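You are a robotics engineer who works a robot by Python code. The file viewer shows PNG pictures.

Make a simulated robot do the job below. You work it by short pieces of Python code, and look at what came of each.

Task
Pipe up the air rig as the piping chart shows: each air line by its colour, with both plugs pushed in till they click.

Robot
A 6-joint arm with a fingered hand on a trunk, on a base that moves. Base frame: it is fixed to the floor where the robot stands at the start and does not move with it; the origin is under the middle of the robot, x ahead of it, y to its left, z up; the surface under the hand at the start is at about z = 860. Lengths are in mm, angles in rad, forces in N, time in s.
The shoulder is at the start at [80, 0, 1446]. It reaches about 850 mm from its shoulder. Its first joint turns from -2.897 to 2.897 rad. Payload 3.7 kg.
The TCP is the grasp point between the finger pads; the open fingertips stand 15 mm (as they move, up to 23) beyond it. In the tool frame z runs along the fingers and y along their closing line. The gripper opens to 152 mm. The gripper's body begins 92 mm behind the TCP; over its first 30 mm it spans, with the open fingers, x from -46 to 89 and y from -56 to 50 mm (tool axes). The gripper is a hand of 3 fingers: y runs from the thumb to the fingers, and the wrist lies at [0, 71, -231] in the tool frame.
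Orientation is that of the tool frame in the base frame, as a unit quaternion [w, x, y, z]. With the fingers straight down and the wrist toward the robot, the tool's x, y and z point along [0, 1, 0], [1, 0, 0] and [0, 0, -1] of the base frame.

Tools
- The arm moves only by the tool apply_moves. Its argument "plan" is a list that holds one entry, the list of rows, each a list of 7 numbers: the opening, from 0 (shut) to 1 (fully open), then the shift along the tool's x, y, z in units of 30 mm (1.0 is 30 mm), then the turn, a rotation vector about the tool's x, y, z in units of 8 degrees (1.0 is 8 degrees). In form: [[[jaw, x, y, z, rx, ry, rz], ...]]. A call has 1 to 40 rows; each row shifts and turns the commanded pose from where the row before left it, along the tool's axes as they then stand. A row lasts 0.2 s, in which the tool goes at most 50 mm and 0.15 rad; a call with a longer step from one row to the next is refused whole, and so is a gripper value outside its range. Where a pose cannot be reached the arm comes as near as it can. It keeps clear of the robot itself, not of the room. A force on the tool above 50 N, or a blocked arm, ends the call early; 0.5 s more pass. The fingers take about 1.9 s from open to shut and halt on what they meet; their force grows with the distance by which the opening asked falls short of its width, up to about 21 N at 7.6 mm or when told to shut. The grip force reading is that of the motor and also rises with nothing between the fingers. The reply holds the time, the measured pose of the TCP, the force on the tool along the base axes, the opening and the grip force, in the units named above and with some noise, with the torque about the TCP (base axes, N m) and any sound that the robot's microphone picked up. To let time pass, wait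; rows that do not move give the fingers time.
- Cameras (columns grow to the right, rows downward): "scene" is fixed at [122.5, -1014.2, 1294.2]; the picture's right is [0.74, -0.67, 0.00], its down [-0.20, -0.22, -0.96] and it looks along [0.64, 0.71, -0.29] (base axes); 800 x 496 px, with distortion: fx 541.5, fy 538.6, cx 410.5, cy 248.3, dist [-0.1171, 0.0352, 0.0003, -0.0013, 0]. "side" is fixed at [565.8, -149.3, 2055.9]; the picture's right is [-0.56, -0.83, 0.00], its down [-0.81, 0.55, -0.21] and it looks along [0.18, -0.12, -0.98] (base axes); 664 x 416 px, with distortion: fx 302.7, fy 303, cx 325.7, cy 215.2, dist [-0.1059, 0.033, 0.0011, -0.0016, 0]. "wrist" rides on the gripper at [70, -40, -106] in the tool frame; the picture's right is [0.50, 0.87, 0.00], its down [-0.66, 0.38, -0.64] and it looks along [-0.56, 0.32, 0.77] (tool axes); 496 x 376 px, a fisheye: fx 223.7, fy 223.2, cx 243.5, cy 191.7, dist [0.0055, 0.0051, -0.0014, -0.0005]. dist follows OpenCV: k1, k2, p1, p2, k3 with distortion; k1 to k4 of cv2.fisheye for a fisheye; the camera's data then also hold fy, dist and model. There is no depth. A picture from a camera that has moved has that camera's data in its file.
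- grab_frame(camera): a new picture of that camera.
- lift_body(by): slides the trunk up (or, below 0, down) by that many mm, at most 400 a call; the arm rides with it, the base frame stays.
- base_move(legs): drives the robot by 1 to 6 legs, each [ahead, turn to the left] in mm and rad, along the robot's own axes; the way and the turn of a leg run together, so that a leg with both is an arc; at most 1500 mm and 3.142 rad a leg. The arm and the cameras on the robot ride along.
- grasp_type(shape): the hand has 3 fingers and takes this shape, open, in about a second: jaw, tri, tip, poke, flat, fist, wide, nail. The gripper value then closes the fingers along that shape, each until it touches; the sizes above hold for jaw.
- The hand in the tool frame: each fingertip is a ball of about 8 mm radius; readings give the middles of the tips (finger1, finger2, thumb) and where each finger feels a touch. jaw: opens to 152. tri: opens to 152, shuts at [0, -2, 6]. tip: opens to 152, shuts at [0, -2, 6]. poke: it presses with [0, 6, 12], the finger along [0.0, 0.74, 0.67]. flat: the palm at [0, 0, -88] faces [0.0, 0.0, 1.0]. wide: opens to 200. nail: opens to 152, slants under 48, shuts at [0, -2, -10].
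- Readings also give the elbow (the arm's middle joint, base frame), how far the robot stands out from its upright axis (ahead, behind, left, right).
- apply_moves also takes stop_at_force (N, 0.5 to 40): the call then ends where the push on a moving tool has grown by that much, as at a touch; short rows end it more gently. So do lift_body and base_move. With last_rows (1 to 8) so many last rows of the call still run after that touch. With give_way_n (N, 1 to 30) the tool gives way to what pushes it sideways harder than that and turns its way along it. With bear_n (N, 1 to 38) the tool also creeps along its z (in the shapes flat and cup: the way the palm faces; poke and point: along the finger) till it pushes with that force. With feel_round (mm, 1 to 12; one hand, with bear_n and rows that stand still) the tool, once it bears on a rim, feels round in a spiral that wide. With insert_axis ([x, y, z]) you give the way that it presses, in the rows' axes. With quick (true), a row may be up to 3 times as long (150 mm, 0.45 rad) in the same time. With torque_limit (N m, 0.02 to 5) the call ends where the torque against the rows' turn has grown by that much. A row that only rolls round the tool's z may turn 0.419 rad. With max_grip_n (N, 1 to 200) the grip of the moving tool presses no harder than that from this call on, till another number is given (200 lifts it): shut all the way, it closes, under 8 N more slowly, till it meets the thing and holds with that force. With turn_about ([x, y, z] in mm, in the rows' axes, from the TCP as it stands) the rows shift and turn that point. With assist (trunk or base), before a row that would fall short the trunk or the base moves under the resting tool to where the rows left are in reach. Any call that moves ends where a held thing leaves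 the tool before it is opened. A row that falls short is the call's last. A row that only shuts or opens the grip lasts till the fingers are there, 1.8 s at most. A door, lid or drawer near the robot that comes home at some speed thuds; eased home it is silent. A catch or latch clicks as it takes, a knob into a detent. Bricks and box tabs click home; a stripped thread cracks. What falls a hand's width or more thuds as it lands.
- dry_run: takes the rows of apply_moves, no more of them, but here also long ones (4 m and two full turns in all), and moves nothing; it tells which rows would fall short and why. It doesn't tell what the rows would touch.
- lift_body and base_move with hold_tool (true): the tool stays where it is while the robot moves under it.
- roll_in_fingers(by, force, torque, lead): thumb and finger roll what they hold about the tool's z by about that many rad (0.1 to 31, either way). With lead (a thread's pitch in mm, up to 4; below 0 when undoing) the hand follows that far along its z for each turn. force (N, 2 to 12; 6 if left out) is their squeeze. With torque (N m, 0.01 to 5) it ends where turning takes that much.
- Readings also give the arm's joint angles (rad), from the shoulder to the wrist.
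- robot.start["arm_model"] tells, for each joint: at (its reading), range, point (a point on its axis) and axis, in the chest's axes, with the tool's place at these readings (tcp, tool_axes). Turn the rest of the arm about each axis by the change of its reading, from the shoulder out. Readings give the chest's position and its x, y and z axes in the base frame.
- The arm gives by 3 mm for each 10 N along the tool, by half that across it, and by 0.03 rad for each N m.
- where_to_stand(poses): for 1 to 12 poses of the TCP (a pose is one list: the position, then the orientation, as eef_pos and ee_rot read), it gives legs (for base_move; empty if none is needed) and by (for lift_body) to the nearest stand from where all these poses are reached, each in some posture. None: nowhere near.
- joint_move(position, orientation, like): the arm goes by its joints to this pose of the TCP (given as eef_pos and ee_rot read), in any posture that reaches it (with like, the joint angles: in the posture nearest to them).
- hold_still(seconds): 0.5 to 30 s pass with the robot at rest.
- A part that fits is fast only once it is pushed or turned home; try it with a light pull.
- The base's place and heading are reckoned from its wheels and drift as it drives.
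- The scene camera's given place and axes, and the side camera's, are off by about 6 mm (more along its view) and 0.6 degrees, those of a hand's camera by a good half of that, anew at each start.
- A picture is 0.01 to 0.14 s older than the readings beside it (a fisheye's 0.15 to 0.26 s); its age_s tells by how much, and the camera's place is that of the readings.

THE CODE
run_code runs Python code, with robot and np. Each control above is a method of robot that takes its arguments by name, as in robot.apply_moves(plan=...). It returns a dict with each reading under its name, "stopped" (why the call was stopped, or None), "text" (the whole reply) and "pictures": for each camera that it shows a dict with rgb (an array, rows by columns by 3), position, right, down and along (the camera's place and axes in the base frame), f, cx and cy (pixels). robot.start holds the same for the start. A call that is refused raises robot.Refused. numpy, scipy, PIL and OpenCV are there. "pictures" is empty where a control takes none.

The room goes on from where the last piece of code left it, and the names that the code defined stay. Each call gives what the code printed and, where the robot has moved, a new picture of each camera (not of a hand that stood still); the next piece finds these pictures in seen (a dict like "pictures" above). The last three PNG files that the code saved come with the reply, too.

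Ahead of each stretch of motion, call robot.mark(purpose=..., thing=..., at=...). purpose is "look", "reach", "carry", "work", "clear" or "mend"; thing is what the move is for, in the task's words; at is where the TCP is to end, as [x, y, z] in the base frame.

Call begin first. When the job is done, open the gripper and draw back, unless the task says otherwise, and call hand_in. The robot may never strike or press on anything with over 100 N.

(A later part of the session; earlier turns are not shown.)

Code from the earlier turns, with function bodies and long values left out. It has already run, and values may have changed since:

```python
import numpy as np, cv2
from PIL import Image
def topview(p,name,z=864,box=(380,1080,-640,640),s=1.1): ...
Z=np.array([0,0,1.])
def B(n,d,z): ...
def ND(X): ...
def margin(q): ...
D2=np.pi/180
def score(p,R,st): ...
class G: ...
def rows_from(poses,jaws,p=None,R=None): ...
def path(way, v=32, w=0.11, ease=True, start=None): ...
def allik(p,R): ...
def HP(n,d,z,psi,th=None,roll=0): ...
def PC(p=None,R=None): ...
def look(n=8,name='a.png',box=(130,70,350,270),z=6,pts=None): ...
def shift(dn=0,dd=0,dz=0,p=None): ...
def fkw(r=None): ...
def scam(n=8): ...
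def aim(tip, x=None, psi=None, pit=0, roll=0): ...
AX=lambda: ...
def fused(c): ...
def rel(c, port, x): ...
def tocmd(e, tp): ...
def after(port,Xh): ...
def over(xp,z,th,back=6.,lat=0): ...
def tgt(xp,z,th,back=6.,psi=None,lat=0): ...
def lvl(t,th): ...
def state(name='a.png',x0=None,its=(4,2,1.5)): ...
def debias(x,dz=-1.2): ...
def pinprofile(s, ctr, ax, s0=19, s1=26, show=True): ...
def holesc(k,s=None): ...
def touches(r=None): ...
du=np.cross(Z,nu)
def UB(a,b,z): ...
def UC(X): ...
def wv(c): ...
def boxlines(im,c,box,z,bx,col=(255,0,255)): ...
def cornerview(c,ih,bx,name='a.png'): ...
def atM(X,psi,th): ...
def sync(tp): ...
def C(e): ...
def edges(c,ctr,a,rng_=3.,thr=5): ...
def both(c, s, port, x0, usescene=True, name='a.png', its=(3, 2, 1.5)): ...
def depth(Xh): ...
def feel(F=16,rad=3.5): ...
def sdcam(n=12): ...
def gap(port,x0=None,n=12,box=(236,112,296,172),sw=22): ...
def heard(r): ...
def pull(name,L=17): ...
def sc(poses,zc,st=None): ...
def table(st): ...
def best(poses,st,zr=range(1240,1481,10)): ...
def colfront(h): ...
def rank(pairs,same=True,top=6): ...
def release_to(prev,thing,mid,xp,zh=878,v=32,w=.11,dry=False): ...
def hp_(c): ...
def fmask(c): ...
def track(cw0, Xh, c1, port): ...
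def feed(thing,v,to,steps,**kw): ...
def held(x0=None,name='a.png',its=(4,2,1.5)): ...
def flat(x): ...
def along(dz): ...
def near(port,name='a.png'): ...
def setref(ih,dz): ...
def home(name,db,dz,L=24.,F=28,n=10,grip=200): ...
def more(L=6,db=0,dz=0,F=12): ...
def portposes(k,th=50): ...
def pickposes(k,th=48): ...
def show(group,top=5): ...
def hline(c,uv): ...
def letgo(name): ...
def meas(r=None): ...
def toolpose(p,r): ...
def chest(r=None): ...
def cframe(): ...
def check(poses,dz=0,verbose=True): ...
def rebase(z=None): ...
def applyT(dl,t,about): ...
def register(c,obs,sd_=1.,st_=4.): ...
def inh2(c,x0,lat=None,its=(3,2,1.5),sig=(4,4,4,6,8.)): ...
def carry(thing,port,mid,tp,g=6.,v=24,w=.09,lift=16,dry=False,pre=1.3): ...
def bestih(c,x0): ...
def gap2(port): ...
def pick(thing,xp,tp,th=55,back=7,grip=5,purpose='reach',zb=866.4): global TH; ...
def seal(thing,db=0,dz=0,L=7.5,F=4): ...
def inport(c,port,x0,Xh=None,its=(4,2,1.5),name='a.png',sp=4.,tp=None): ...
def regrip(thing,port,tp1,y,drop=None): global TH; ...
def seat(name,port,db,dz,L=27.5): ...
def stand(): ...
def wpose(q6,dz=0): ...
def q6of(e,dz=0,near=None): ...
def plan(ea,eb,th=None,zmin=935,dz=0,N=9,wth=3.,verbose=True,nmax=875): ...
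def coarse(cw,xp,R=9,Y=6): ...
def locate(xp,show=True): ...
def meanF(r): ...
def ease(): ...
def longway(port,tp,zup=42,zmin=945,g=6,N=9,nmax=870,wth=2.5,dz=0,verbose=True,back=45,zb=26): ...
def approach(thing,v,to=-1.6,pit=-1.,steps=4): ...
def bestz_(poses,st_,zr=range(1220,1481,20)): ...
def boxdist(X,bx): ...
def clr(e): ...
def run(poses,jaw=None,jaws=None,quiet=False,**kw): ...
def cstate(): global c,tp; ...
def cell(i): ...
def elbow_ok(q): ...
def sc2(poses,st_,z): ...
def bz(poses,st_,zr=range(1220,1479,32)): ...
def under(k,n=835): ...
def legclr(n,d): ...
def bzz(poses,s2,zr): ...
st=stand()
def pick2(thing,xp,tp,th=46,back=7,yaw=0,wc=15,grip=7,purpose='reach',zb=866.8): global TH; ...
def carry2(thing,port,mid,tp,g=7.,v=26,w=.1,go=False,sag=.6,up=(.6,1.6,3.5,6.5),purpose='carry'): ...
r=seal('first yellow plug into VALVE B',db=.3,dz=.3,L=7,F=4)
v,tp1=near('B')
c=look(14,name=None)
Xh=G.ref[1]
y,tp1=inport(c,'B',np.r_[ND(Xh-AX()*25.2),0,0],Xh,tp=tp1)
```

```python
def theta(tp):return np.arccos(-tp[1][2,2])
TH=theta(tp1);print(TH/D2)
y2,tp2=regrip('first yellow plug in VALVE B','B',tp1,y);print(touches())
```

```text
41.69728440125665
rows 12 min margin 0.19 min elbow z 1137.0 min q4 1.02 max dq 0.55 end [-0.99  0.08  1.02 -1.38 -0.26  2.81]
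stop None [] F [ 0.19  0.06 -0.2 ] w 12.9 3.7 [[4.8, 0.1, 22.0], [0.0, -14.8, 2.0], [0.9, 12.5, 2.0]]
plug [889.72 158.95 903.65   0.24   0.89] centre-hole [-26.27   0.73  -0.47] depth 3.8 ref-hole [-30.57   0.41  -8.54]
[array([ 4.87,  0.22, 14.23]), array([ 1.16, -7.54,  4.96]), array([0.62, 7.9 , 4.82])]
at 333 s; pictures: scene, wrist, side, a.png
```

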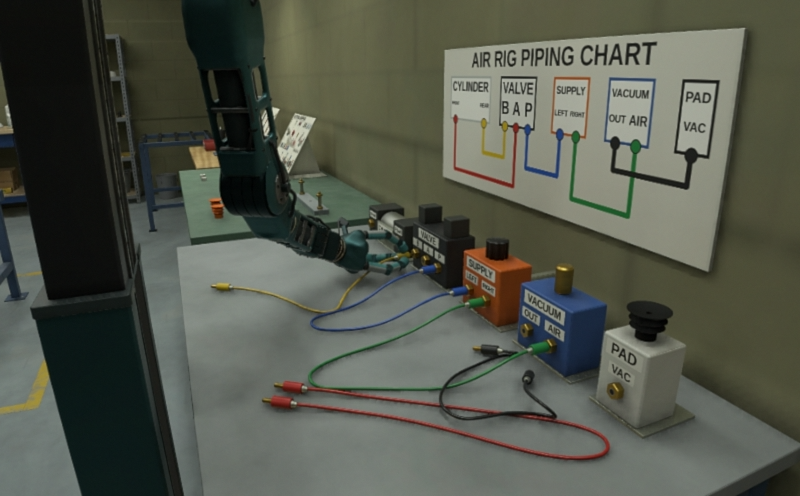

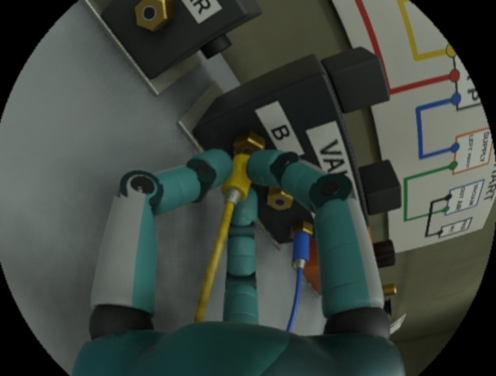

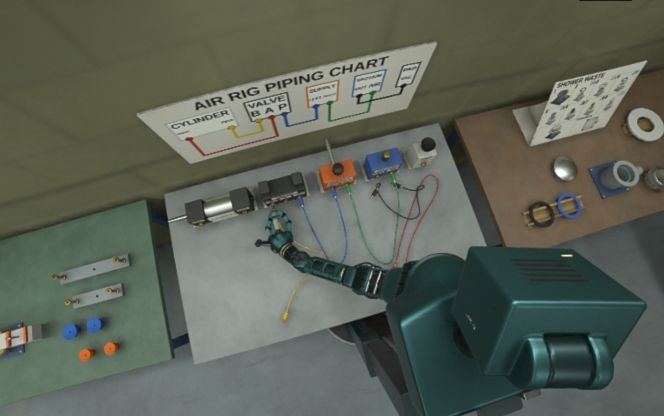

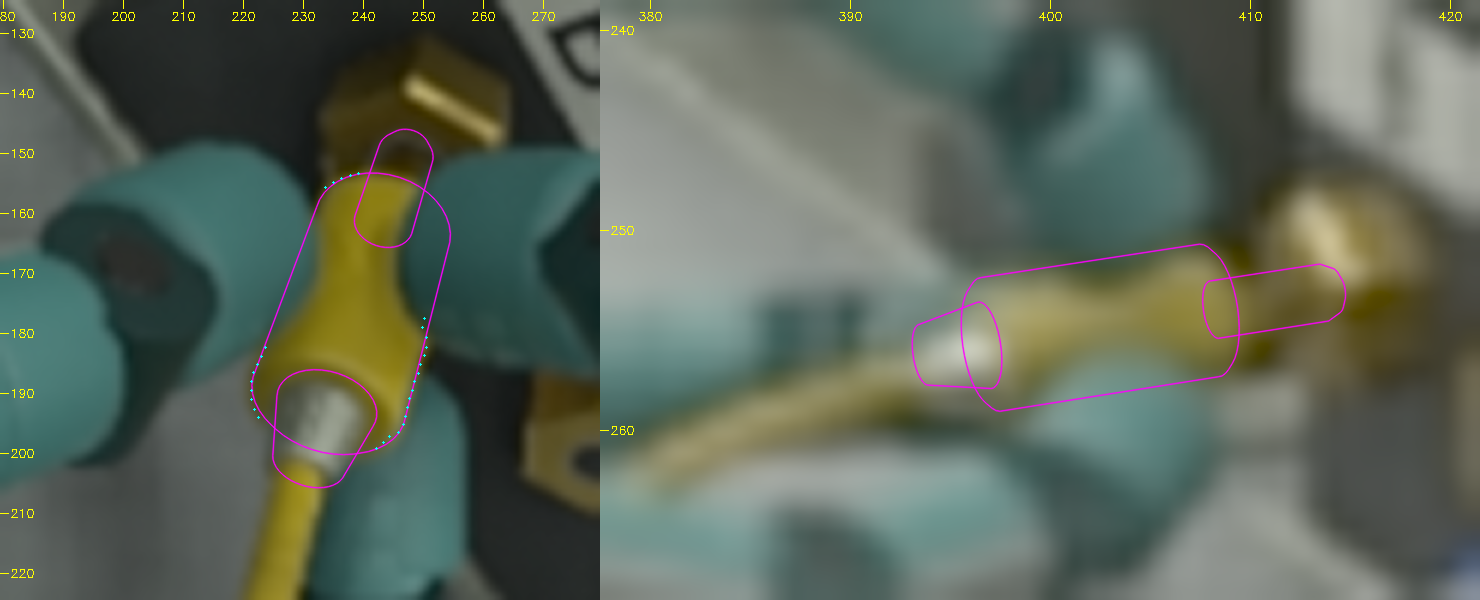

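```python
print(G.r['joint angles']);Pp=[(G.p+AX()*s_+Z*2.3,G.R) for s_ in(3,10,18,28,34)];o=check(Pp);print(o.round(2))
if np.nanmin(o[:,6])>.05 and not np.isnan(o).any():
    y3,tp3=seat('first yellow plug','VALVE B',-.5,2.3)
```

```text
[-0.988, 0.087, 0.0, 1.016, -1.408, -0.26, 2.84]
rows 5 min margin 0.2 min elbow z 1139.0 min q4 0.95 max dq 0.03 end [-0.9   0.15  0.95 -1.41 -0.18  2.8 ]
[[  -0.98    0.08    1.03   -1.34   -0.26    2.77    0.23 1138.58]
 [  -0.96    0.1     1.02   -1.35   -0.24    2.77    0.23 1139.48]
 [  -0.94    0.12    0.99   -1.36   -0.22    2.77    0.23 1140.65]
 [  -0.92    0.14    0.96   -1.39   -0.19    2.79    0.22 1142.33]
 [  -0.9     0.15    0.95   -1.41   -0.18    2.8     0.2  1143.47]]
push: stop None ['heard: snap'] F [-26.09  -0.72   6.  ] moved [13.64  1.04  1.6 ] cmd-meas [12.96 -0.9   1.92] w 13.1 20.8 [[2.8, 0.3, 20.1], [-0.2, -12.2, 1.6], [-0.3, 10.6, 3.8]]
pull: None [] F [10.15  1.14 -2.  ] ['mean force: [9.19, -1.74, -0.84]'] moved [-2.71 -2.03  1.6 ]
plug [901.52 157.78 904.8    1.31  -1.56] centre-hole [-14.47  -0.52   0.68] depth 15.6 ref-hole [-20.17   0.59  -5.49]
at 338 s; pictures: scene, wrist, side, a.png
```

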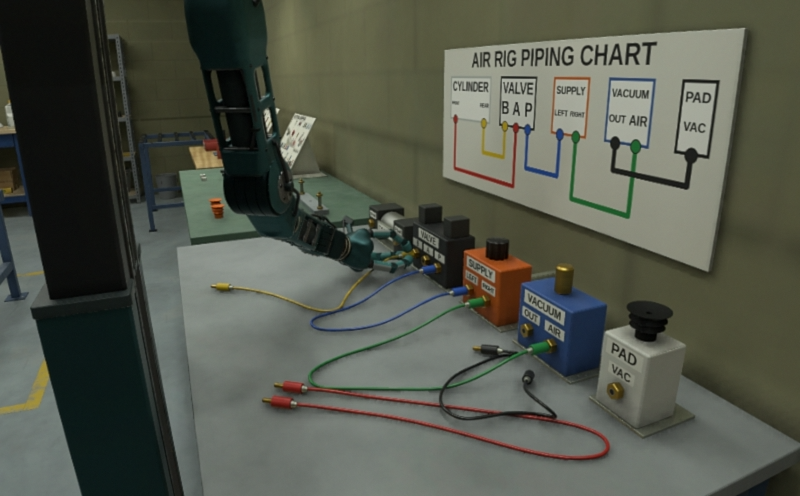

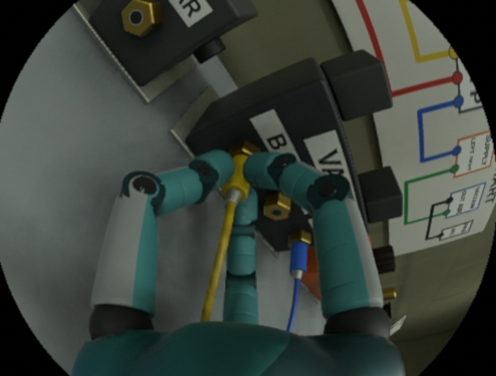

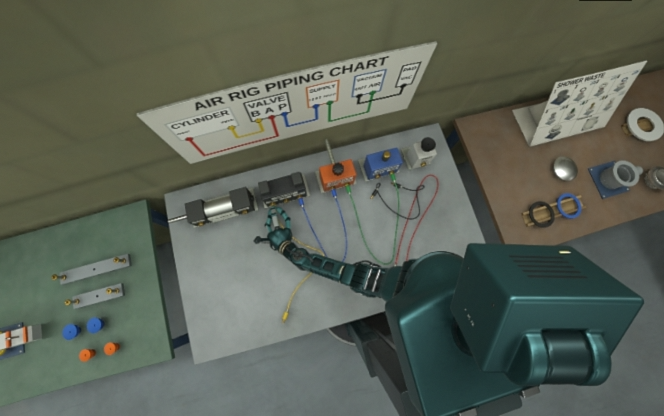

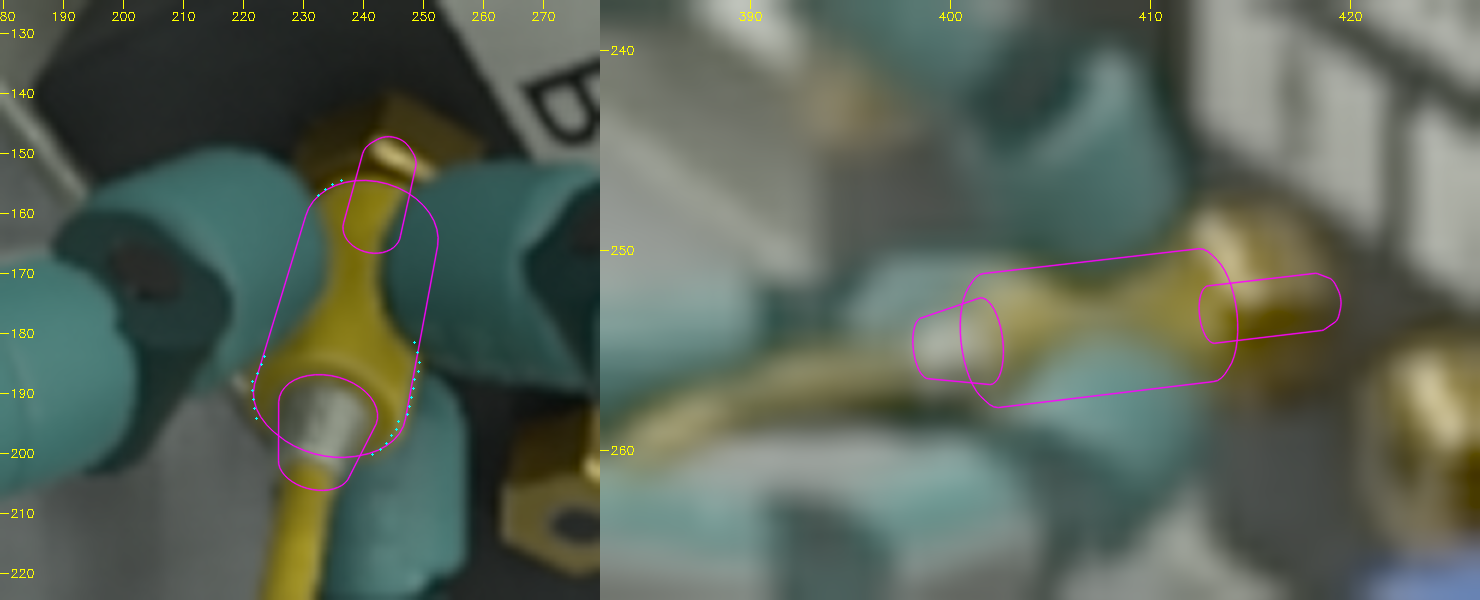

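```python
s=scam(10);sd=sdcam(12)
a=topview(sd,None,z=G.zp,box=(440,560,150,290),s=5);b=topview(s,None,z=G.zp,box=(440,560,150,290),s=5)
Image.fromarray(np.hstack([a,b])).save('a.png')
xr=np.array([495.3,218.3,G.zp,151.6,0])
def leave(ea_extra,eb,ec,zmin=915,N=7,v=32,w=.12,up=B(-9,0,24),tilt=66):
    n,d,z=ND(PC(*meas()));o=G.o if hasattr(G,'o') else 0
    e1=(meas()[0]+up*.6,G.R);e2=HP(n-22,d,z+34,G.psi/D2,tilt)
    W=plan(e2,eb,th=None,zmin=zmin,N=N);return path([e1,e2]+W+[ec],v=v,w=w,start=(meas()[0],G.R))
P=leave(None,tgt(xr,887,53,11,psi=149),tgt(xr,878,51,7.5));o=check(P);print(o[:,6].round(2),o[:,1].round(2))
```

```text
[835. 183. 930.] head 18 pitch 16 roll 11
[793. 208. 927.] head 37 pitch 10 roll 18
[749. 230. 924.] head 56 pitch 4 roll 20
[702. 247. 922.] head 77 pitch 0 roll 19
[653. 257. 920.] head 97 pitch 0 roll 16
[603. 256. 915.] head 116 pitch 0 roll 12
[554. 243. 905.] head 133 pitch 4 roll 7
[505. 213. 887.] head 149 pitch 8 roll 0
rows 28 min margin 0.05 min elbow z 1134.0 min q4 1.07 max dq 0.46 end [-1.13  0.26  1.08  0.47 -1.94 -0.72]
[0.37 0.77 1.15 1.07 1.04 1.01 0.98 0.96 0.93 0.9  0.83 0.76 0.69 0.62 0.56 0.5  0.44 0.38 0.33 0.28 0.23 0.18 0.14 0.11 0.08 0.05 0.06 0.07] [ 0.08  0.04 -0.   -0.01 -0.02 -0.02 -0.02 -0.03 -0.03 -0.03 -0.03 -0.02 -0.02 -0.01 -0.01  0.    0.02  0.03  0.05  0.07  0.09  0.11  0.14  0.16
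  0.19  0.21  0.25  0.26]
at 338 s; pictures: a.png
```

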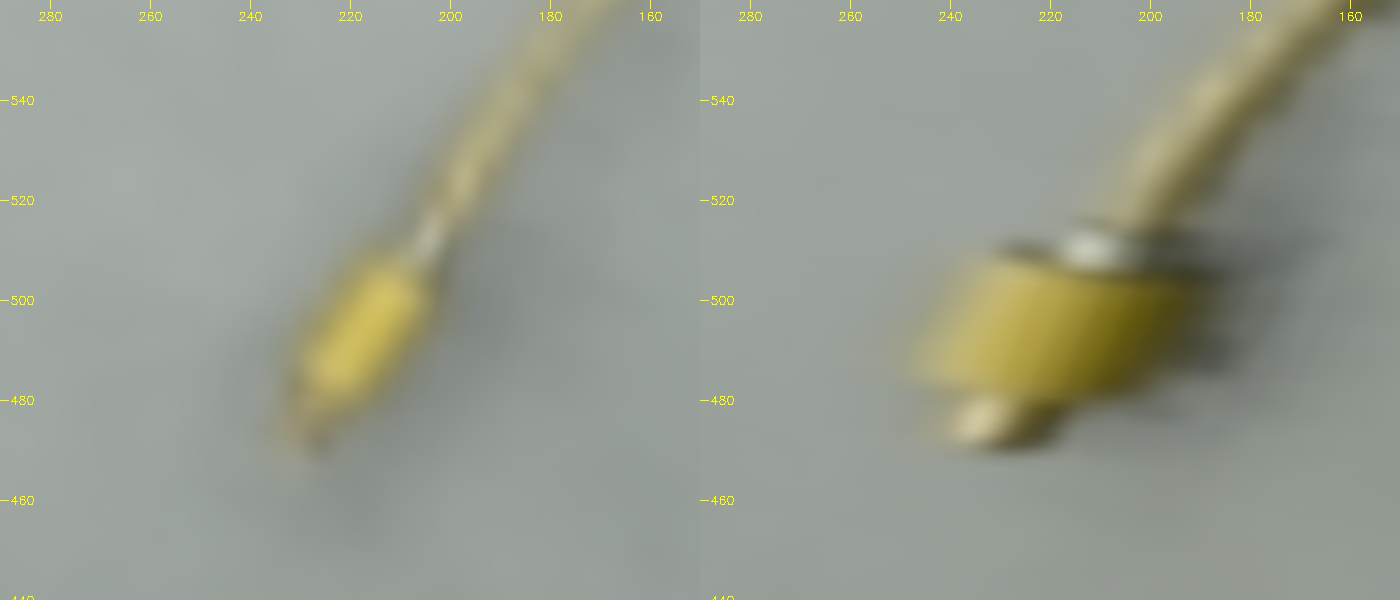

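```python
xr=np.array([496,218,G.zp,145,0])
def leave(prev,thing,eb,ec,zmin=915,N=7,v=32,w=.12,tilt=66,mid=None,go=True):
    letgo(prev)
    n,d,z=ND(PC());e1=(G.p+B(-4,0,15),G.R);e2=HP(n-20,d,z+36,G.psi/D2,tilt)
    W=plan(e2,eb,th=None,zmin=zmin,N=N,verbose=False) if mid is None else mid+[eb]
    P=path([e1,e2]+W+[ec],v=v,w=w);P=P+[P[-1]];o=check(P);print(o[:,6].round(2))
    d_=robot.dry_run(plan=[rows_from(P,[G.jaw]*len(P))[:40]])['text'];print(d_.split('\n')[0])
    if go and 'every row is in reach' in d_:
        robot.mark(purpose='reach',thing=thing,at=list(map(float,ec[0])));return run(P,jaw=25)
    return P
r=leave('first yellow plug','second yellow plug',tgt(xr,886,54,11,psi=143),tgt(xr,878,52,7.5))
if isinstance(r,dict):xp,tp,cw=locate(xr)
```

```text
cmd-true [-7.19  0.76  0.16] []
rows 29 min margin 0.08 min elbow z 1133.0 min q4 1.08 max dq 0.46 end [-1.1   0.2   1.16  0.53 -1.91 -0.63]
[0.37 0.73 1.13 1.06 1.03 0.99 0.96 0.94 0.91 0.88 0.8  0.73 0.66 0.59 0.53 0.47 0.41 0.36 0.31 0.26 0.22 0.18 0.14 0.12 0.1  0.08 0.08 0.09 0.09]
every row is in reach
t 346.2 stop None ND [500.82 214.74 887.4 ] err [-0.27  0.31 -1.98] 0.004 F [ 0.47 -0.48  0.5 ] w 26.1 0.0 tips [[17.1, 10.1, 5.6], [-18.1, 11.4, 5.5], [0.4, -20.8, 5.7]] q [-1.101, 0.199, 0.0, 1.159, 0.529, -1.909, -0.632] chest z 1475.1
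   > joints allow a turn about the tool's z of: [3.665, -2.443]
plug [496.45 218.14 866.93 146.64   0.  ] from pinch: ahead 7.3 left -0.4 up -9.7
at 346 s; pictures: scene, wrist, side, a.png
```

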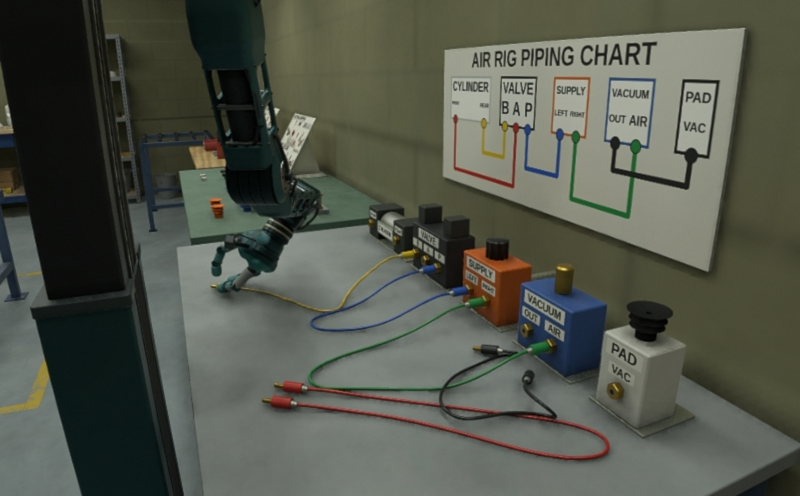

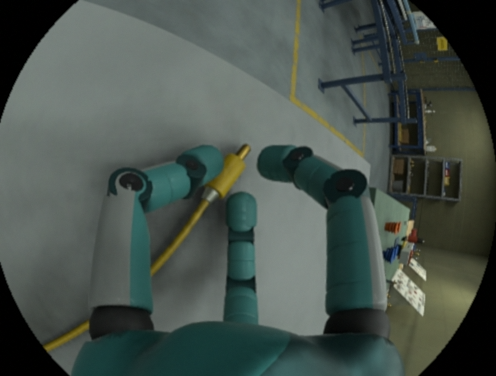

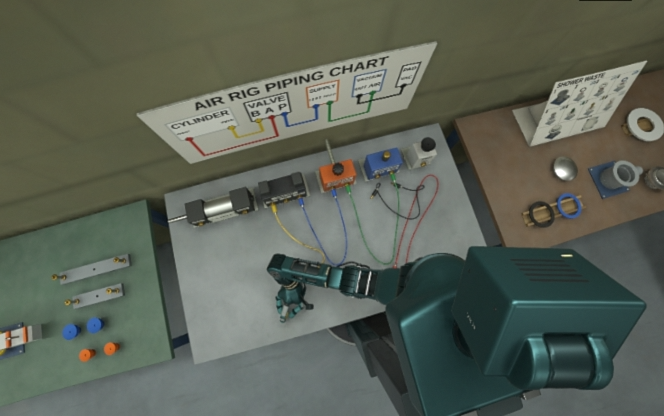

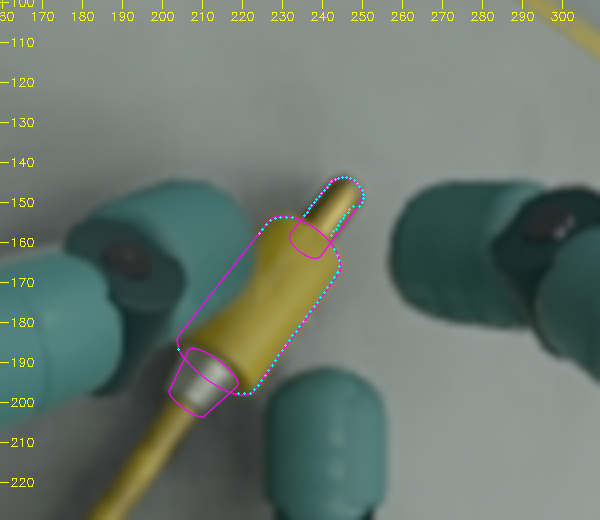

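```python
ih,tp=pick2('second yellow plug',xp,tp,th=51,back=6.5,yaw=0,zb=866.6)
```

```text
stop None ['mean force: [-0.87, -0.86, 3.05]'] w 20.2 7.3 r [ 8.  15.8 15.9] [2.  5.1 6.1] q [-1.112, 0.229, 0.0, 1.087, 0.501, -1.881, -0.672]
ref [502.32 214.25 867.77] in hand [ 7.08 -1.01 -0.57  0.79  0.95] +- [0.36 0.26 0.42 0.69 1.07] -> axis z 867.23 pitch 1.3 tips [[8.1, -0.3, 16.3], [0.7, -13.9, 2.4], [1.2, 13.8, 1.3]] touch [[13.0, 0.1, 8.2], [0.4, -7.2, 1.0], [1.4, 9.2, -1.0]]
at 349 s; pictures: scene, wrist, side, a.png
```

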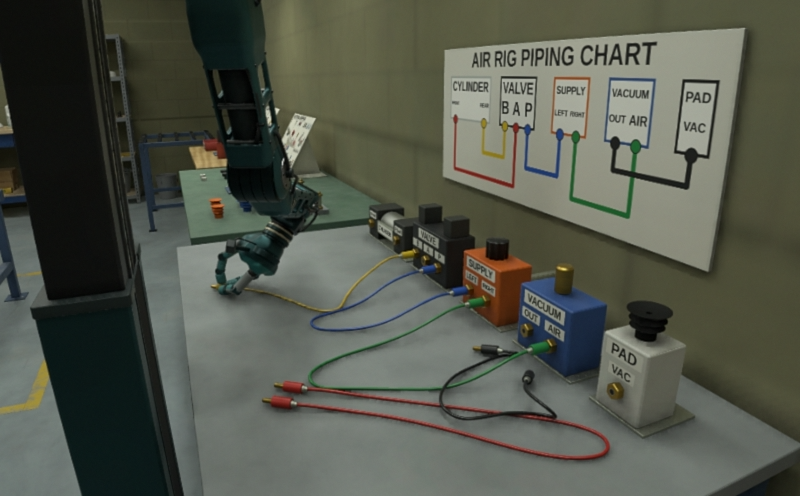

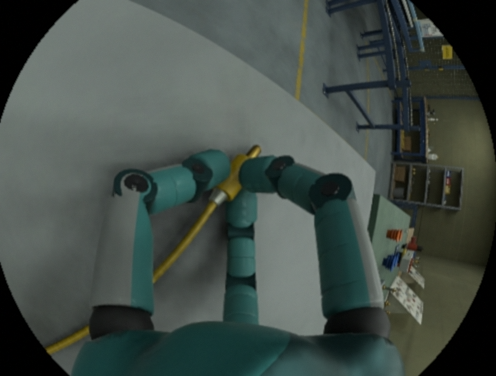

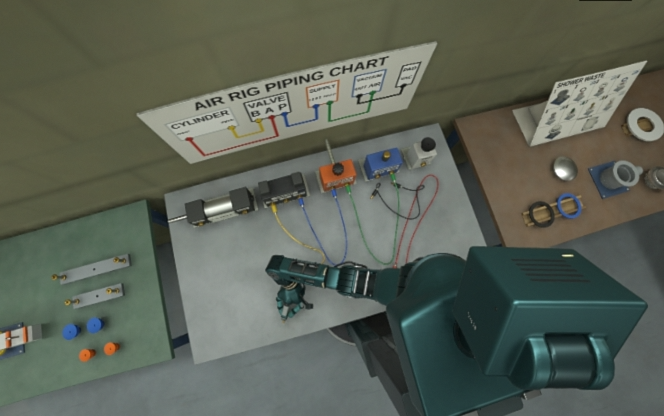

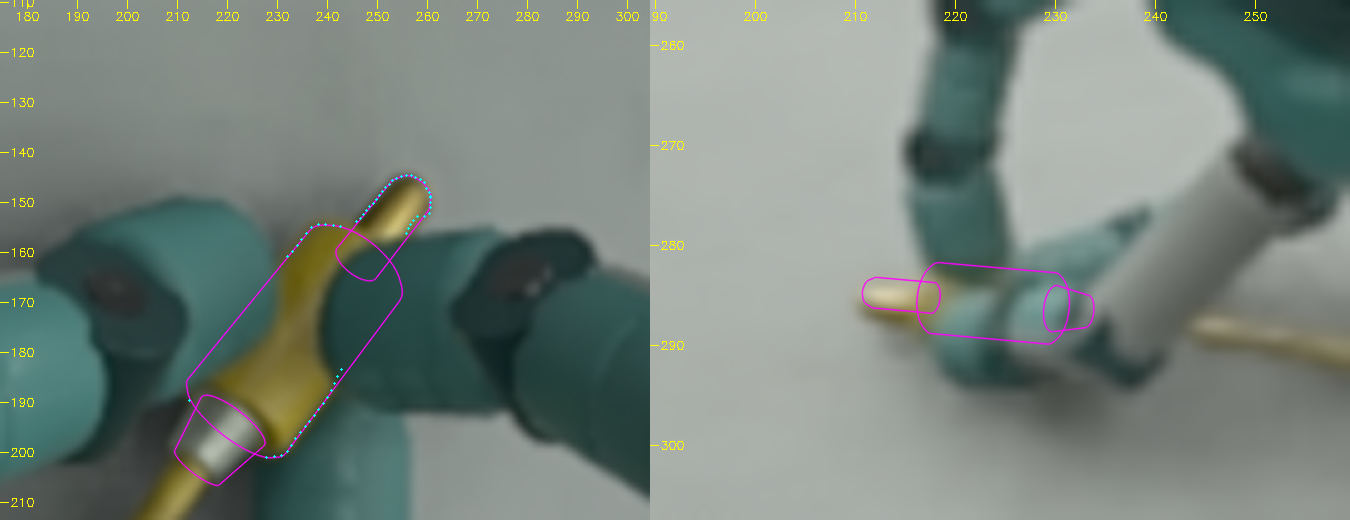

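```python
def regq(port,zc,th0=47):
    n,d,z=ND(G.X[port]);E=[HP(n-31,d,z+np.interp(t,[th0,78],[1,-8.5]),0,t) for t in np.linspace(th0,78,9)]+[HP(n-31+s_,d,z-6,0,78) for s_ in(10,20,30)]
    o,Rb=chest();o[2]=zc;q=score(*E[0],(*st,zc))[1];Q=[]
    if q is None:return None
    for p,R in E:
        qs=allik(Rb.T@(p-o),Rb.T@R)
        if not qs:return None
        q=min(qs,key=lambda a:np.abs(a-q).sum());Q.append(q)
    Q=np.array(Q);return 'margin %.2f maxdq %.2f min|q5| %.2f minq4 %.2f elbow z %d'%(min(margin(q) for q in Q),np.abs(np.diff(Q,axis=0)).max(),np.abs(Q[:,5]).min(),Q[:,3].min(),(zc-343*np.cos(Q[:,1]+.102)).min())
for zc in(1340,1370,1400,1420,1440):print(zc,regq('REAR',zc))
mid=[HP(520,228,882,142,52),HP(590,275,897,112,53),HP(690,305,908,72,52),HP(785,300,910,30,51)]
P=carry2('second yellow plug to CYLINDER REAR','REAR',mid,tp,g=11)
```

```text
1340 margin 0.79 maxdq 0.13 min|q5| 0.63 minq4 1.27 elbow z 1019
1370 margin 0.76 maxdq 0.17 min|q5| 0.53 minq4 1.13 elbow z 1051
1400 margin 0.56 maxdq 0.22 min|q5| 0.44 minq4 0.95 elbow z 1084
1420 margin 0.36 maxdq 0.27 min|q5| 0.38 minq4 0.79 elbow z 1106
1440 margin -0.05 maxdq 0.35 min|q5| 0.35 minq4 0.57 elbow z 1130
rows 34 min margin 0.1 min elbow z 1140.0 min q4 1.03 max dq 0.16 end [-1.06  0.36  1.03 -0.14 -0.64  1.91]
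[0.12 0.12 0.11 0.1  0.1  0.1  0.12 0.15 0.18 0.23 0.27 0.32 0.37 0.43 0.49 0.55 0.61 0.68 0.74 0.81 0.88 0.94 1.01 1.07 1.12 1.17 1.22 1.24 1.21
 1.16 1.05 1.01 0.99 0.99]
every row is in reach [{}, {}, {}, {'c2': (29.4, 0)}]
at 349 s; pictures: scene, wrist, side
```

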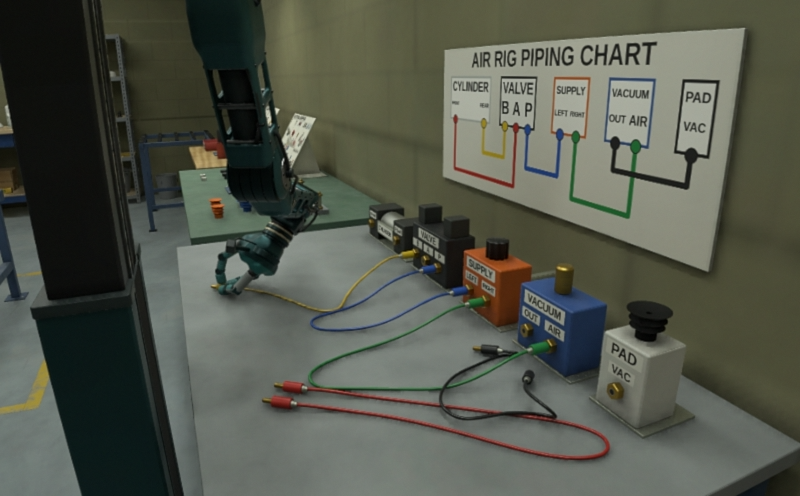

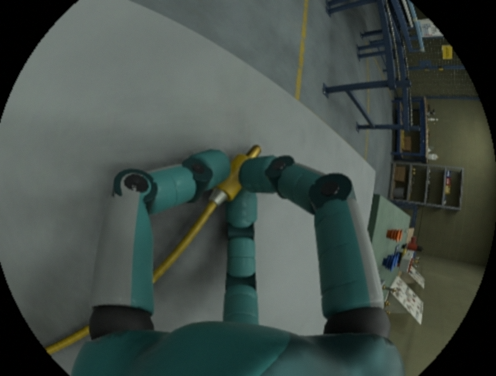

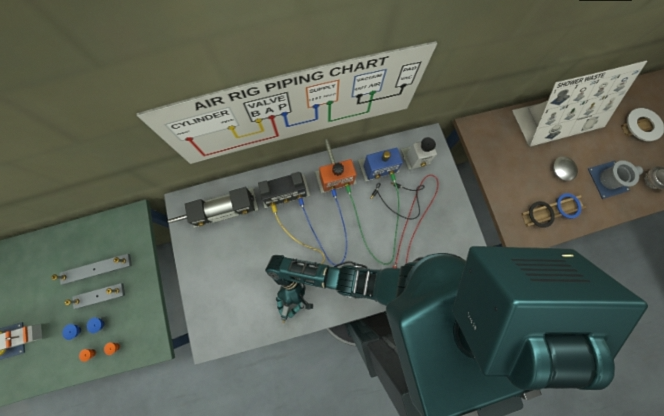

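```python
def carry2(thing,port,mid,tp,g=7.,v=26,w=.1,go=False,sag=.8,up=(.6,1.6,3.5,6.5),purpose='carry',pit=3.,dz=0):
    sync(tp);G.off=G.off+Z*.25*max(0,meanF(G.r)[2])
    X=G.X[port]+Z*dz;x=G.ih.copy();x[2]-=sag;x[4]=pit;x[1]=-1.07;e=aim(X-AX()*g,x);e1=aim(X-AX()*(g+18)+Z*2,x)
    P0=[shift(0,0,z) for z in up];P=P0+path([C(q) for q in mid+[e1,e]],v=v,w=w,start=P0[-1] if P0 else None);P=P+[P[-1]]
    o=check(P,verbose=not go);d_=robot.dry_run(plan=[rows_from(P,[G.jaw]*len(P))[:40]])['text'];print(d_.split('\n')[0],[clr(q) for q in P[-8::2]])
    if not go:print(o[:,6].round(2),o[:,1].round(2))
    if not go or 'every row is in reach' not in d_:return P
    robot.mark(purpose=purpose,thing=thing,at=list(map(float,e[0])))
    r=run(P,quiet=True);t=np.array(r['fingertips']);print('stop',r['stopped'],heard(r),'F',ND(np.array(r['force'])),'w',r['grip_width'],r['grip_force'],'r',np.hypot(t[:,0],t[:,1]).round(1),'touch',touches(),'q',r['joint angles']);return r
def trunk(by,hold=True):
    p0=meas()[0];r=robot.lift_body(by=float(by),hold_tool=hold);G.r=r;G.chest[2]+=by
    if not hold:G.p=G.p+Z*by
    print('trunk',r['stopped'],heard(r),r['chest position'][2],G.chest[2].round(1),'moved',ND(meas()[0]-p0),'fk-meas',ND(fkw()[0]-meas()[0]),'w',r['grip_width'],r['grip_force']);return r
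r=carry2('second yellow plug to CYLINDER REAR','REAR',mid,tp,g=10,go=True)
if not r['stopped']:
    trunk(-70);ih=gap2('REAR')
```

```text
every row is in reach [{}, {}, {}, {'c2': (27.8, 0)}]
stop None [] F [-0.16 -1.42 -0.1 ] w 17.0 2.8 r [12.1 16.9 15.9] touch [None, array([ 0.88, -8.25,  0.13]), array([0.33, 7.13, 0.89])] q [-1.028, 0.384, 0.0, 1.033, -0.028, -0.693, 1.834]
trunk None [] 1404.5 1405.6 moved [-0.98  0.41  0.2 ] fk-meas [ 1.44 -0.03  0.48] w 17.1 3.8
hole [-1.5  0.5] 149 Xh-map [ 0.39 -1.82  0.  ] 
ih [ 8.05 -1.03 -1.08  2.1   6.79] [0.4  0.26 0.41 0.82 1.34] f1 [12.45  0.19 18.07] 
tip-hole [-8.71  1.76  2.45] yaw,pitch [1.1 3.9] z of 3 readings [918.  917.5 915.6]
[-3.27 -2.64] [[12.4, 0.2, 18.1], [0.5, -14.5, 0.3], [0.8, 13.6, 1.3]]
at 358 s; pictures: scene, wrist, side, a.png
```

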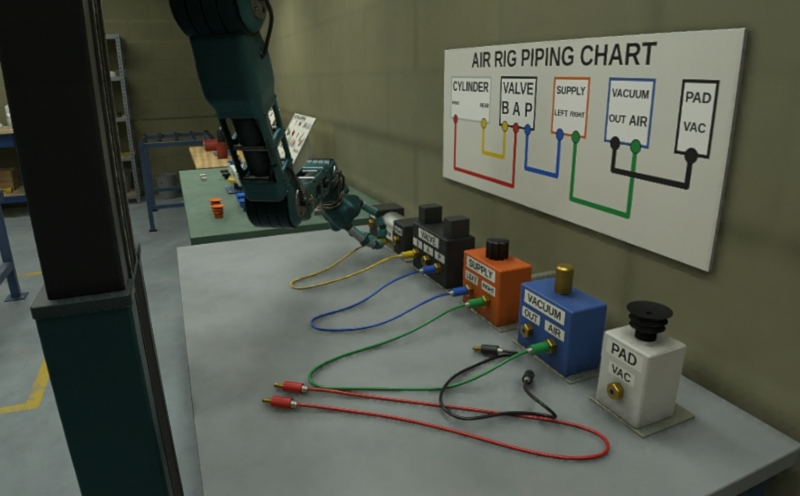

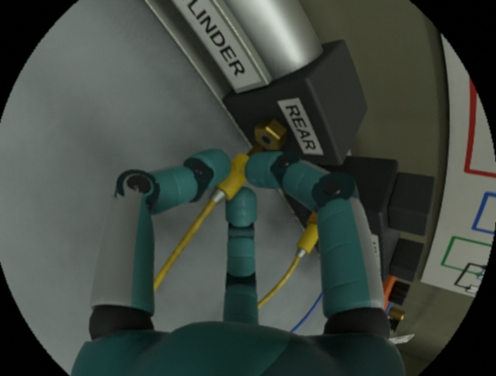

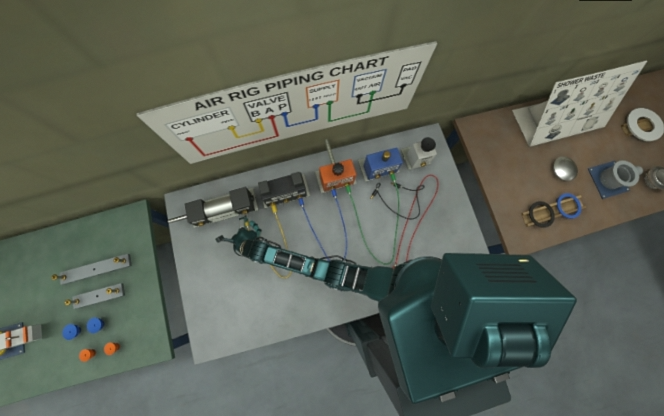

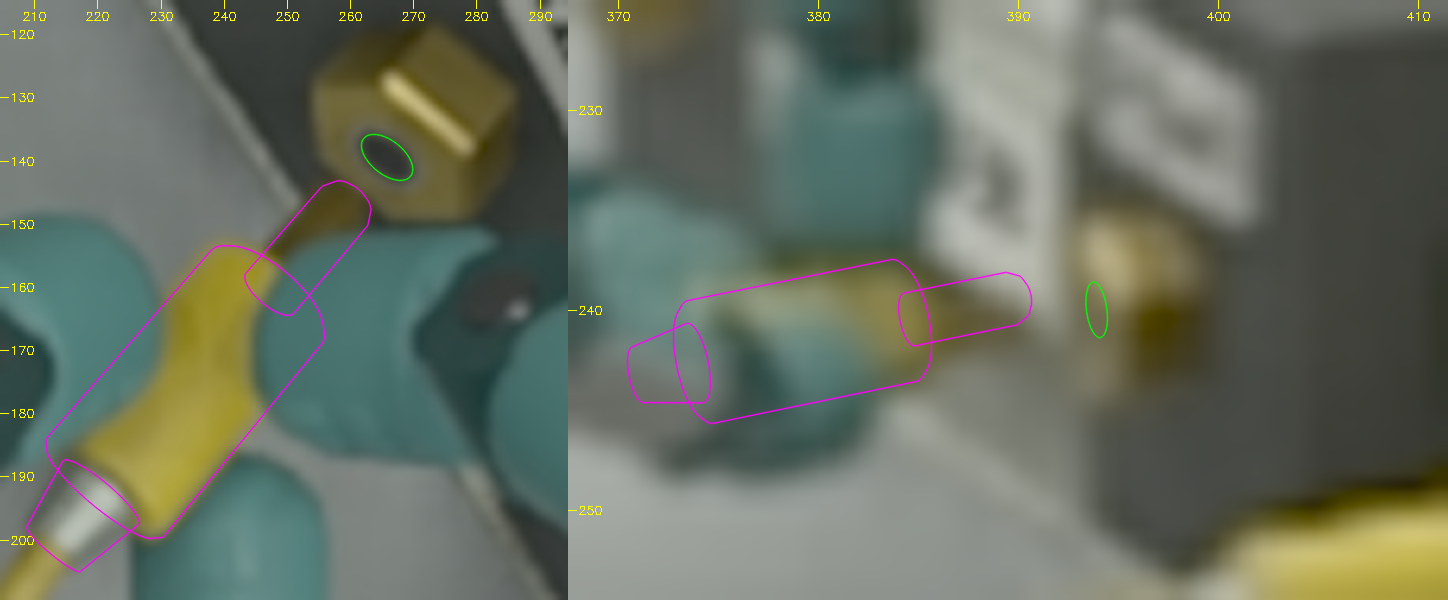

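```python
v=setref(ih,.1)
r=approach('second yellow plug into CYLINDER REAR',v,to=-1.8,pit=0,steps=4)
v,tp1=near('REAR')
```

```text
tip-hole used [-8.79  1.82  2.55]
track 1978 corr [-0.36 -0.61  0.3  -0.09 -0.04  0.  ] rms 0.021 of 0.18
tip-hole [-1.76  0.31  1.02] shift in hand [ 0.05 -0.03  0.03 -0.09 -0.02] F [0.92 0.72 0.4 ] w 17.1 2.6 [[12.4, 0.2, 18.1], [0.5, -14.5, 0.3], [0.8, 13.6, 1.3]]
at 360 s; pictures: scene, wrist, side, a.png
```

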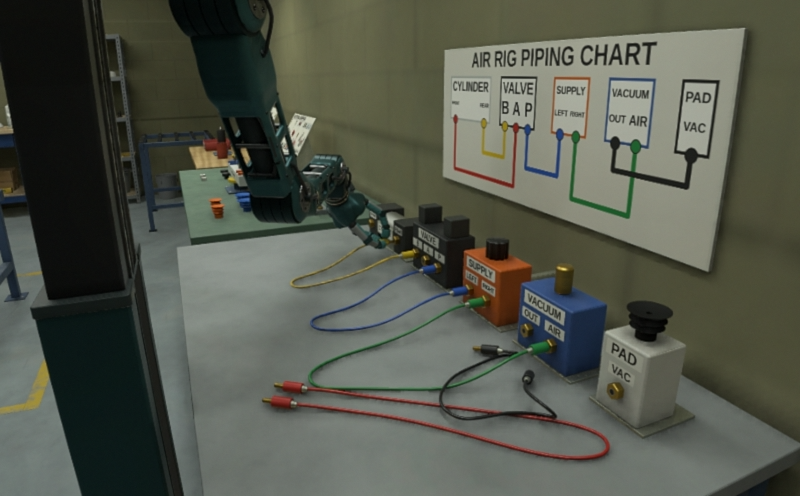

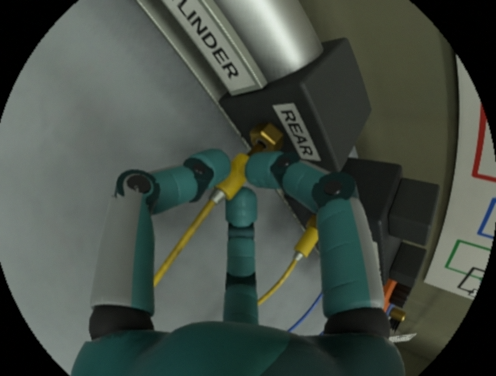

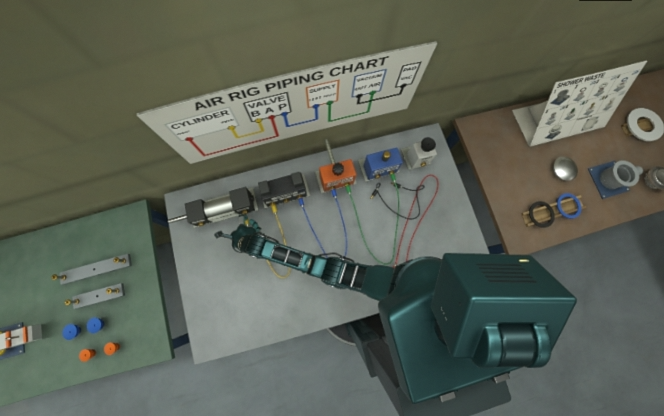

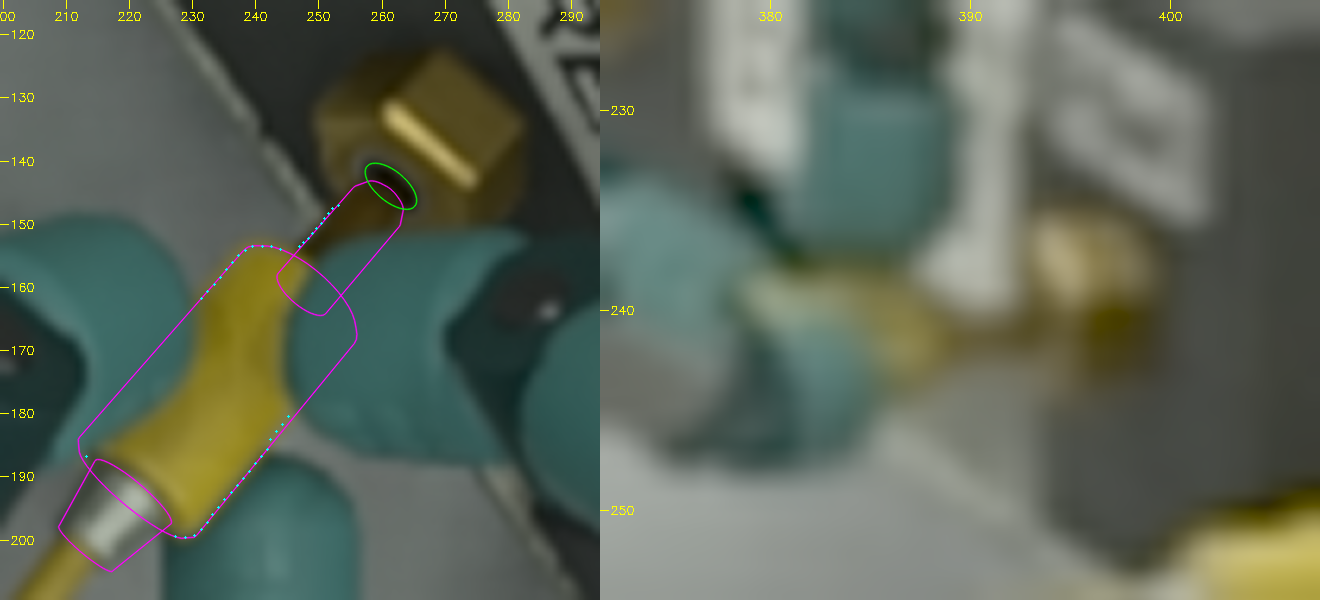

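```python
v[2]=.75;v[1]=.15
r=feed('second yellow plug into CYLINDER REAR',v,5,7,stop_at_force=3);print(r['stopped'],heard(r))
v,tp1=near('REAR')
```

```text
stopped in row 7: the force on the tool changed by as much as was asked; the commanded pose now lies on the row's line, as far along as the tool got []
track 2098 corr [-0.14 -0.5   0.9   0.03 -0.02  0.01] rms 0.023 of 0.183
tip-hole [-0.62 -0.22 -1.2 ] shift in hand [-1.91 -0.09 -0.36 -0.05 -0.75] F [-1.93  1.05 -0.3 ] w 14.4 6.0 [[8.7, -0.3, 16.1], [0.6, -14.2, 0.6], [1.7, 12.5, 1.6]]
at 361 s; pictures: scene, wrist, side, a.png
```

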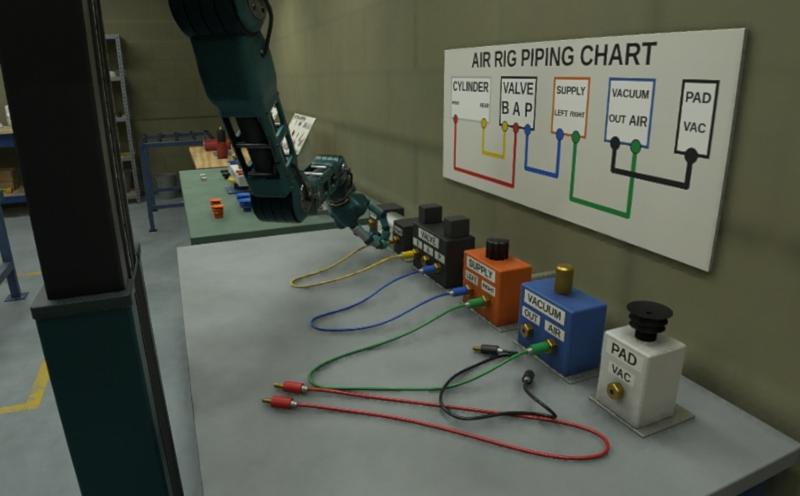

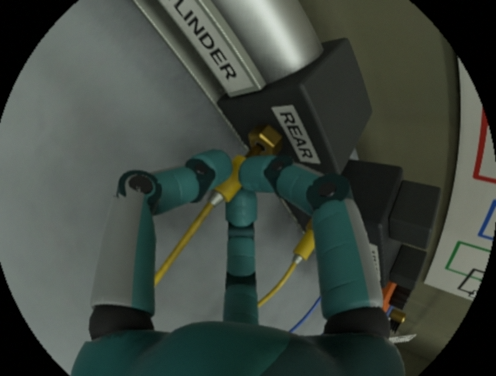

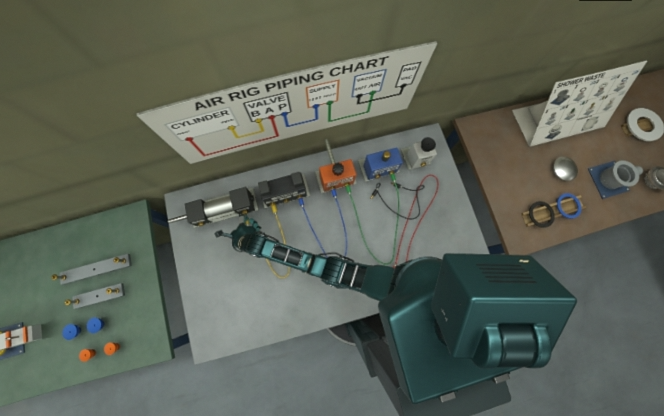

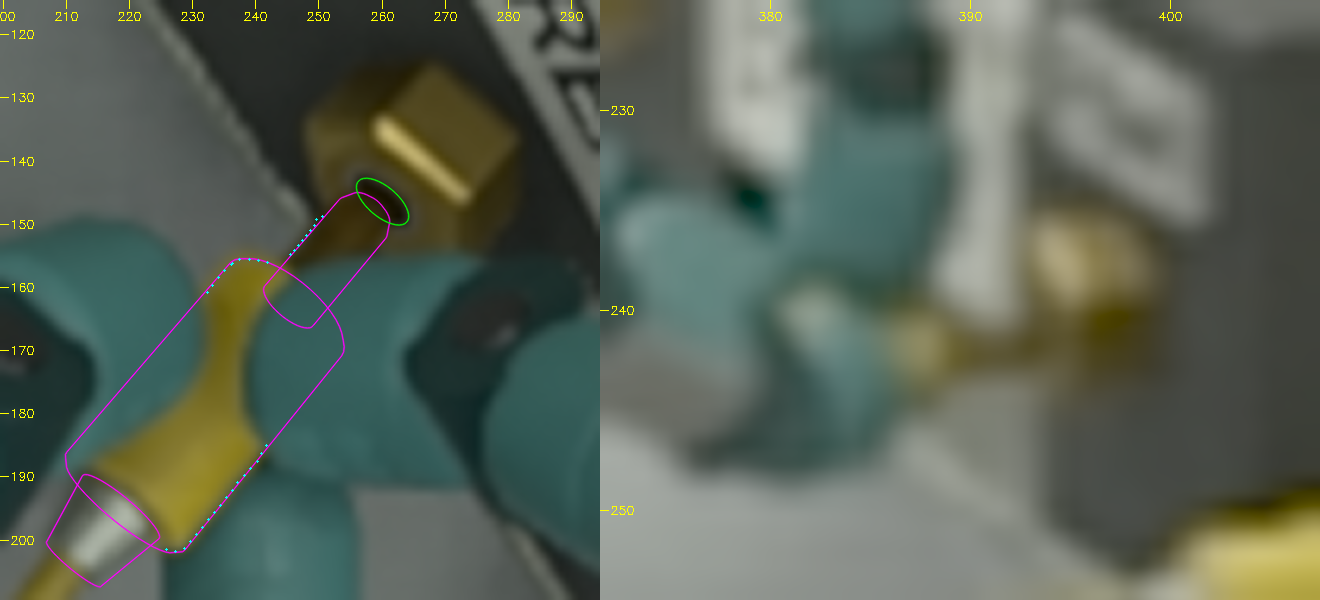

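```python
G.corr=along(-.7);print(G.corr)
p0=G.p.copy();r=run([(p0-AX()*1.6,G.R),(p0-AX()*2.4+Z*1.2+du*.3,G.R),(p0-AX()*2.4+Z*2.4+du*.6,G.R),(p0-AX()*2.4+Z*2.4+du*.6,G.R)],quiet=True)
v,tp1=near('REAR')
```

```text
[ 0.57 -0.44 -0.7 ]
track 1670 corr [-0.2  -0.54  1.23  0.01 -0.11 -0.06] rms 0.021 of 0.175
tip-hole [ 0.32 -0.79  0.38] shift in hand [-0.73 -0.04 -1.76 -0.1   0.49] F [-0.6  -0.09 -0.7 ] w 15.7 2.8 [[13.1, -0.8, 18.7], [1.5, -14.3, 0.1], [1.1, 13.6, 0.8]]
at 363 s; pictures: scene, wrist, side, a.png
```

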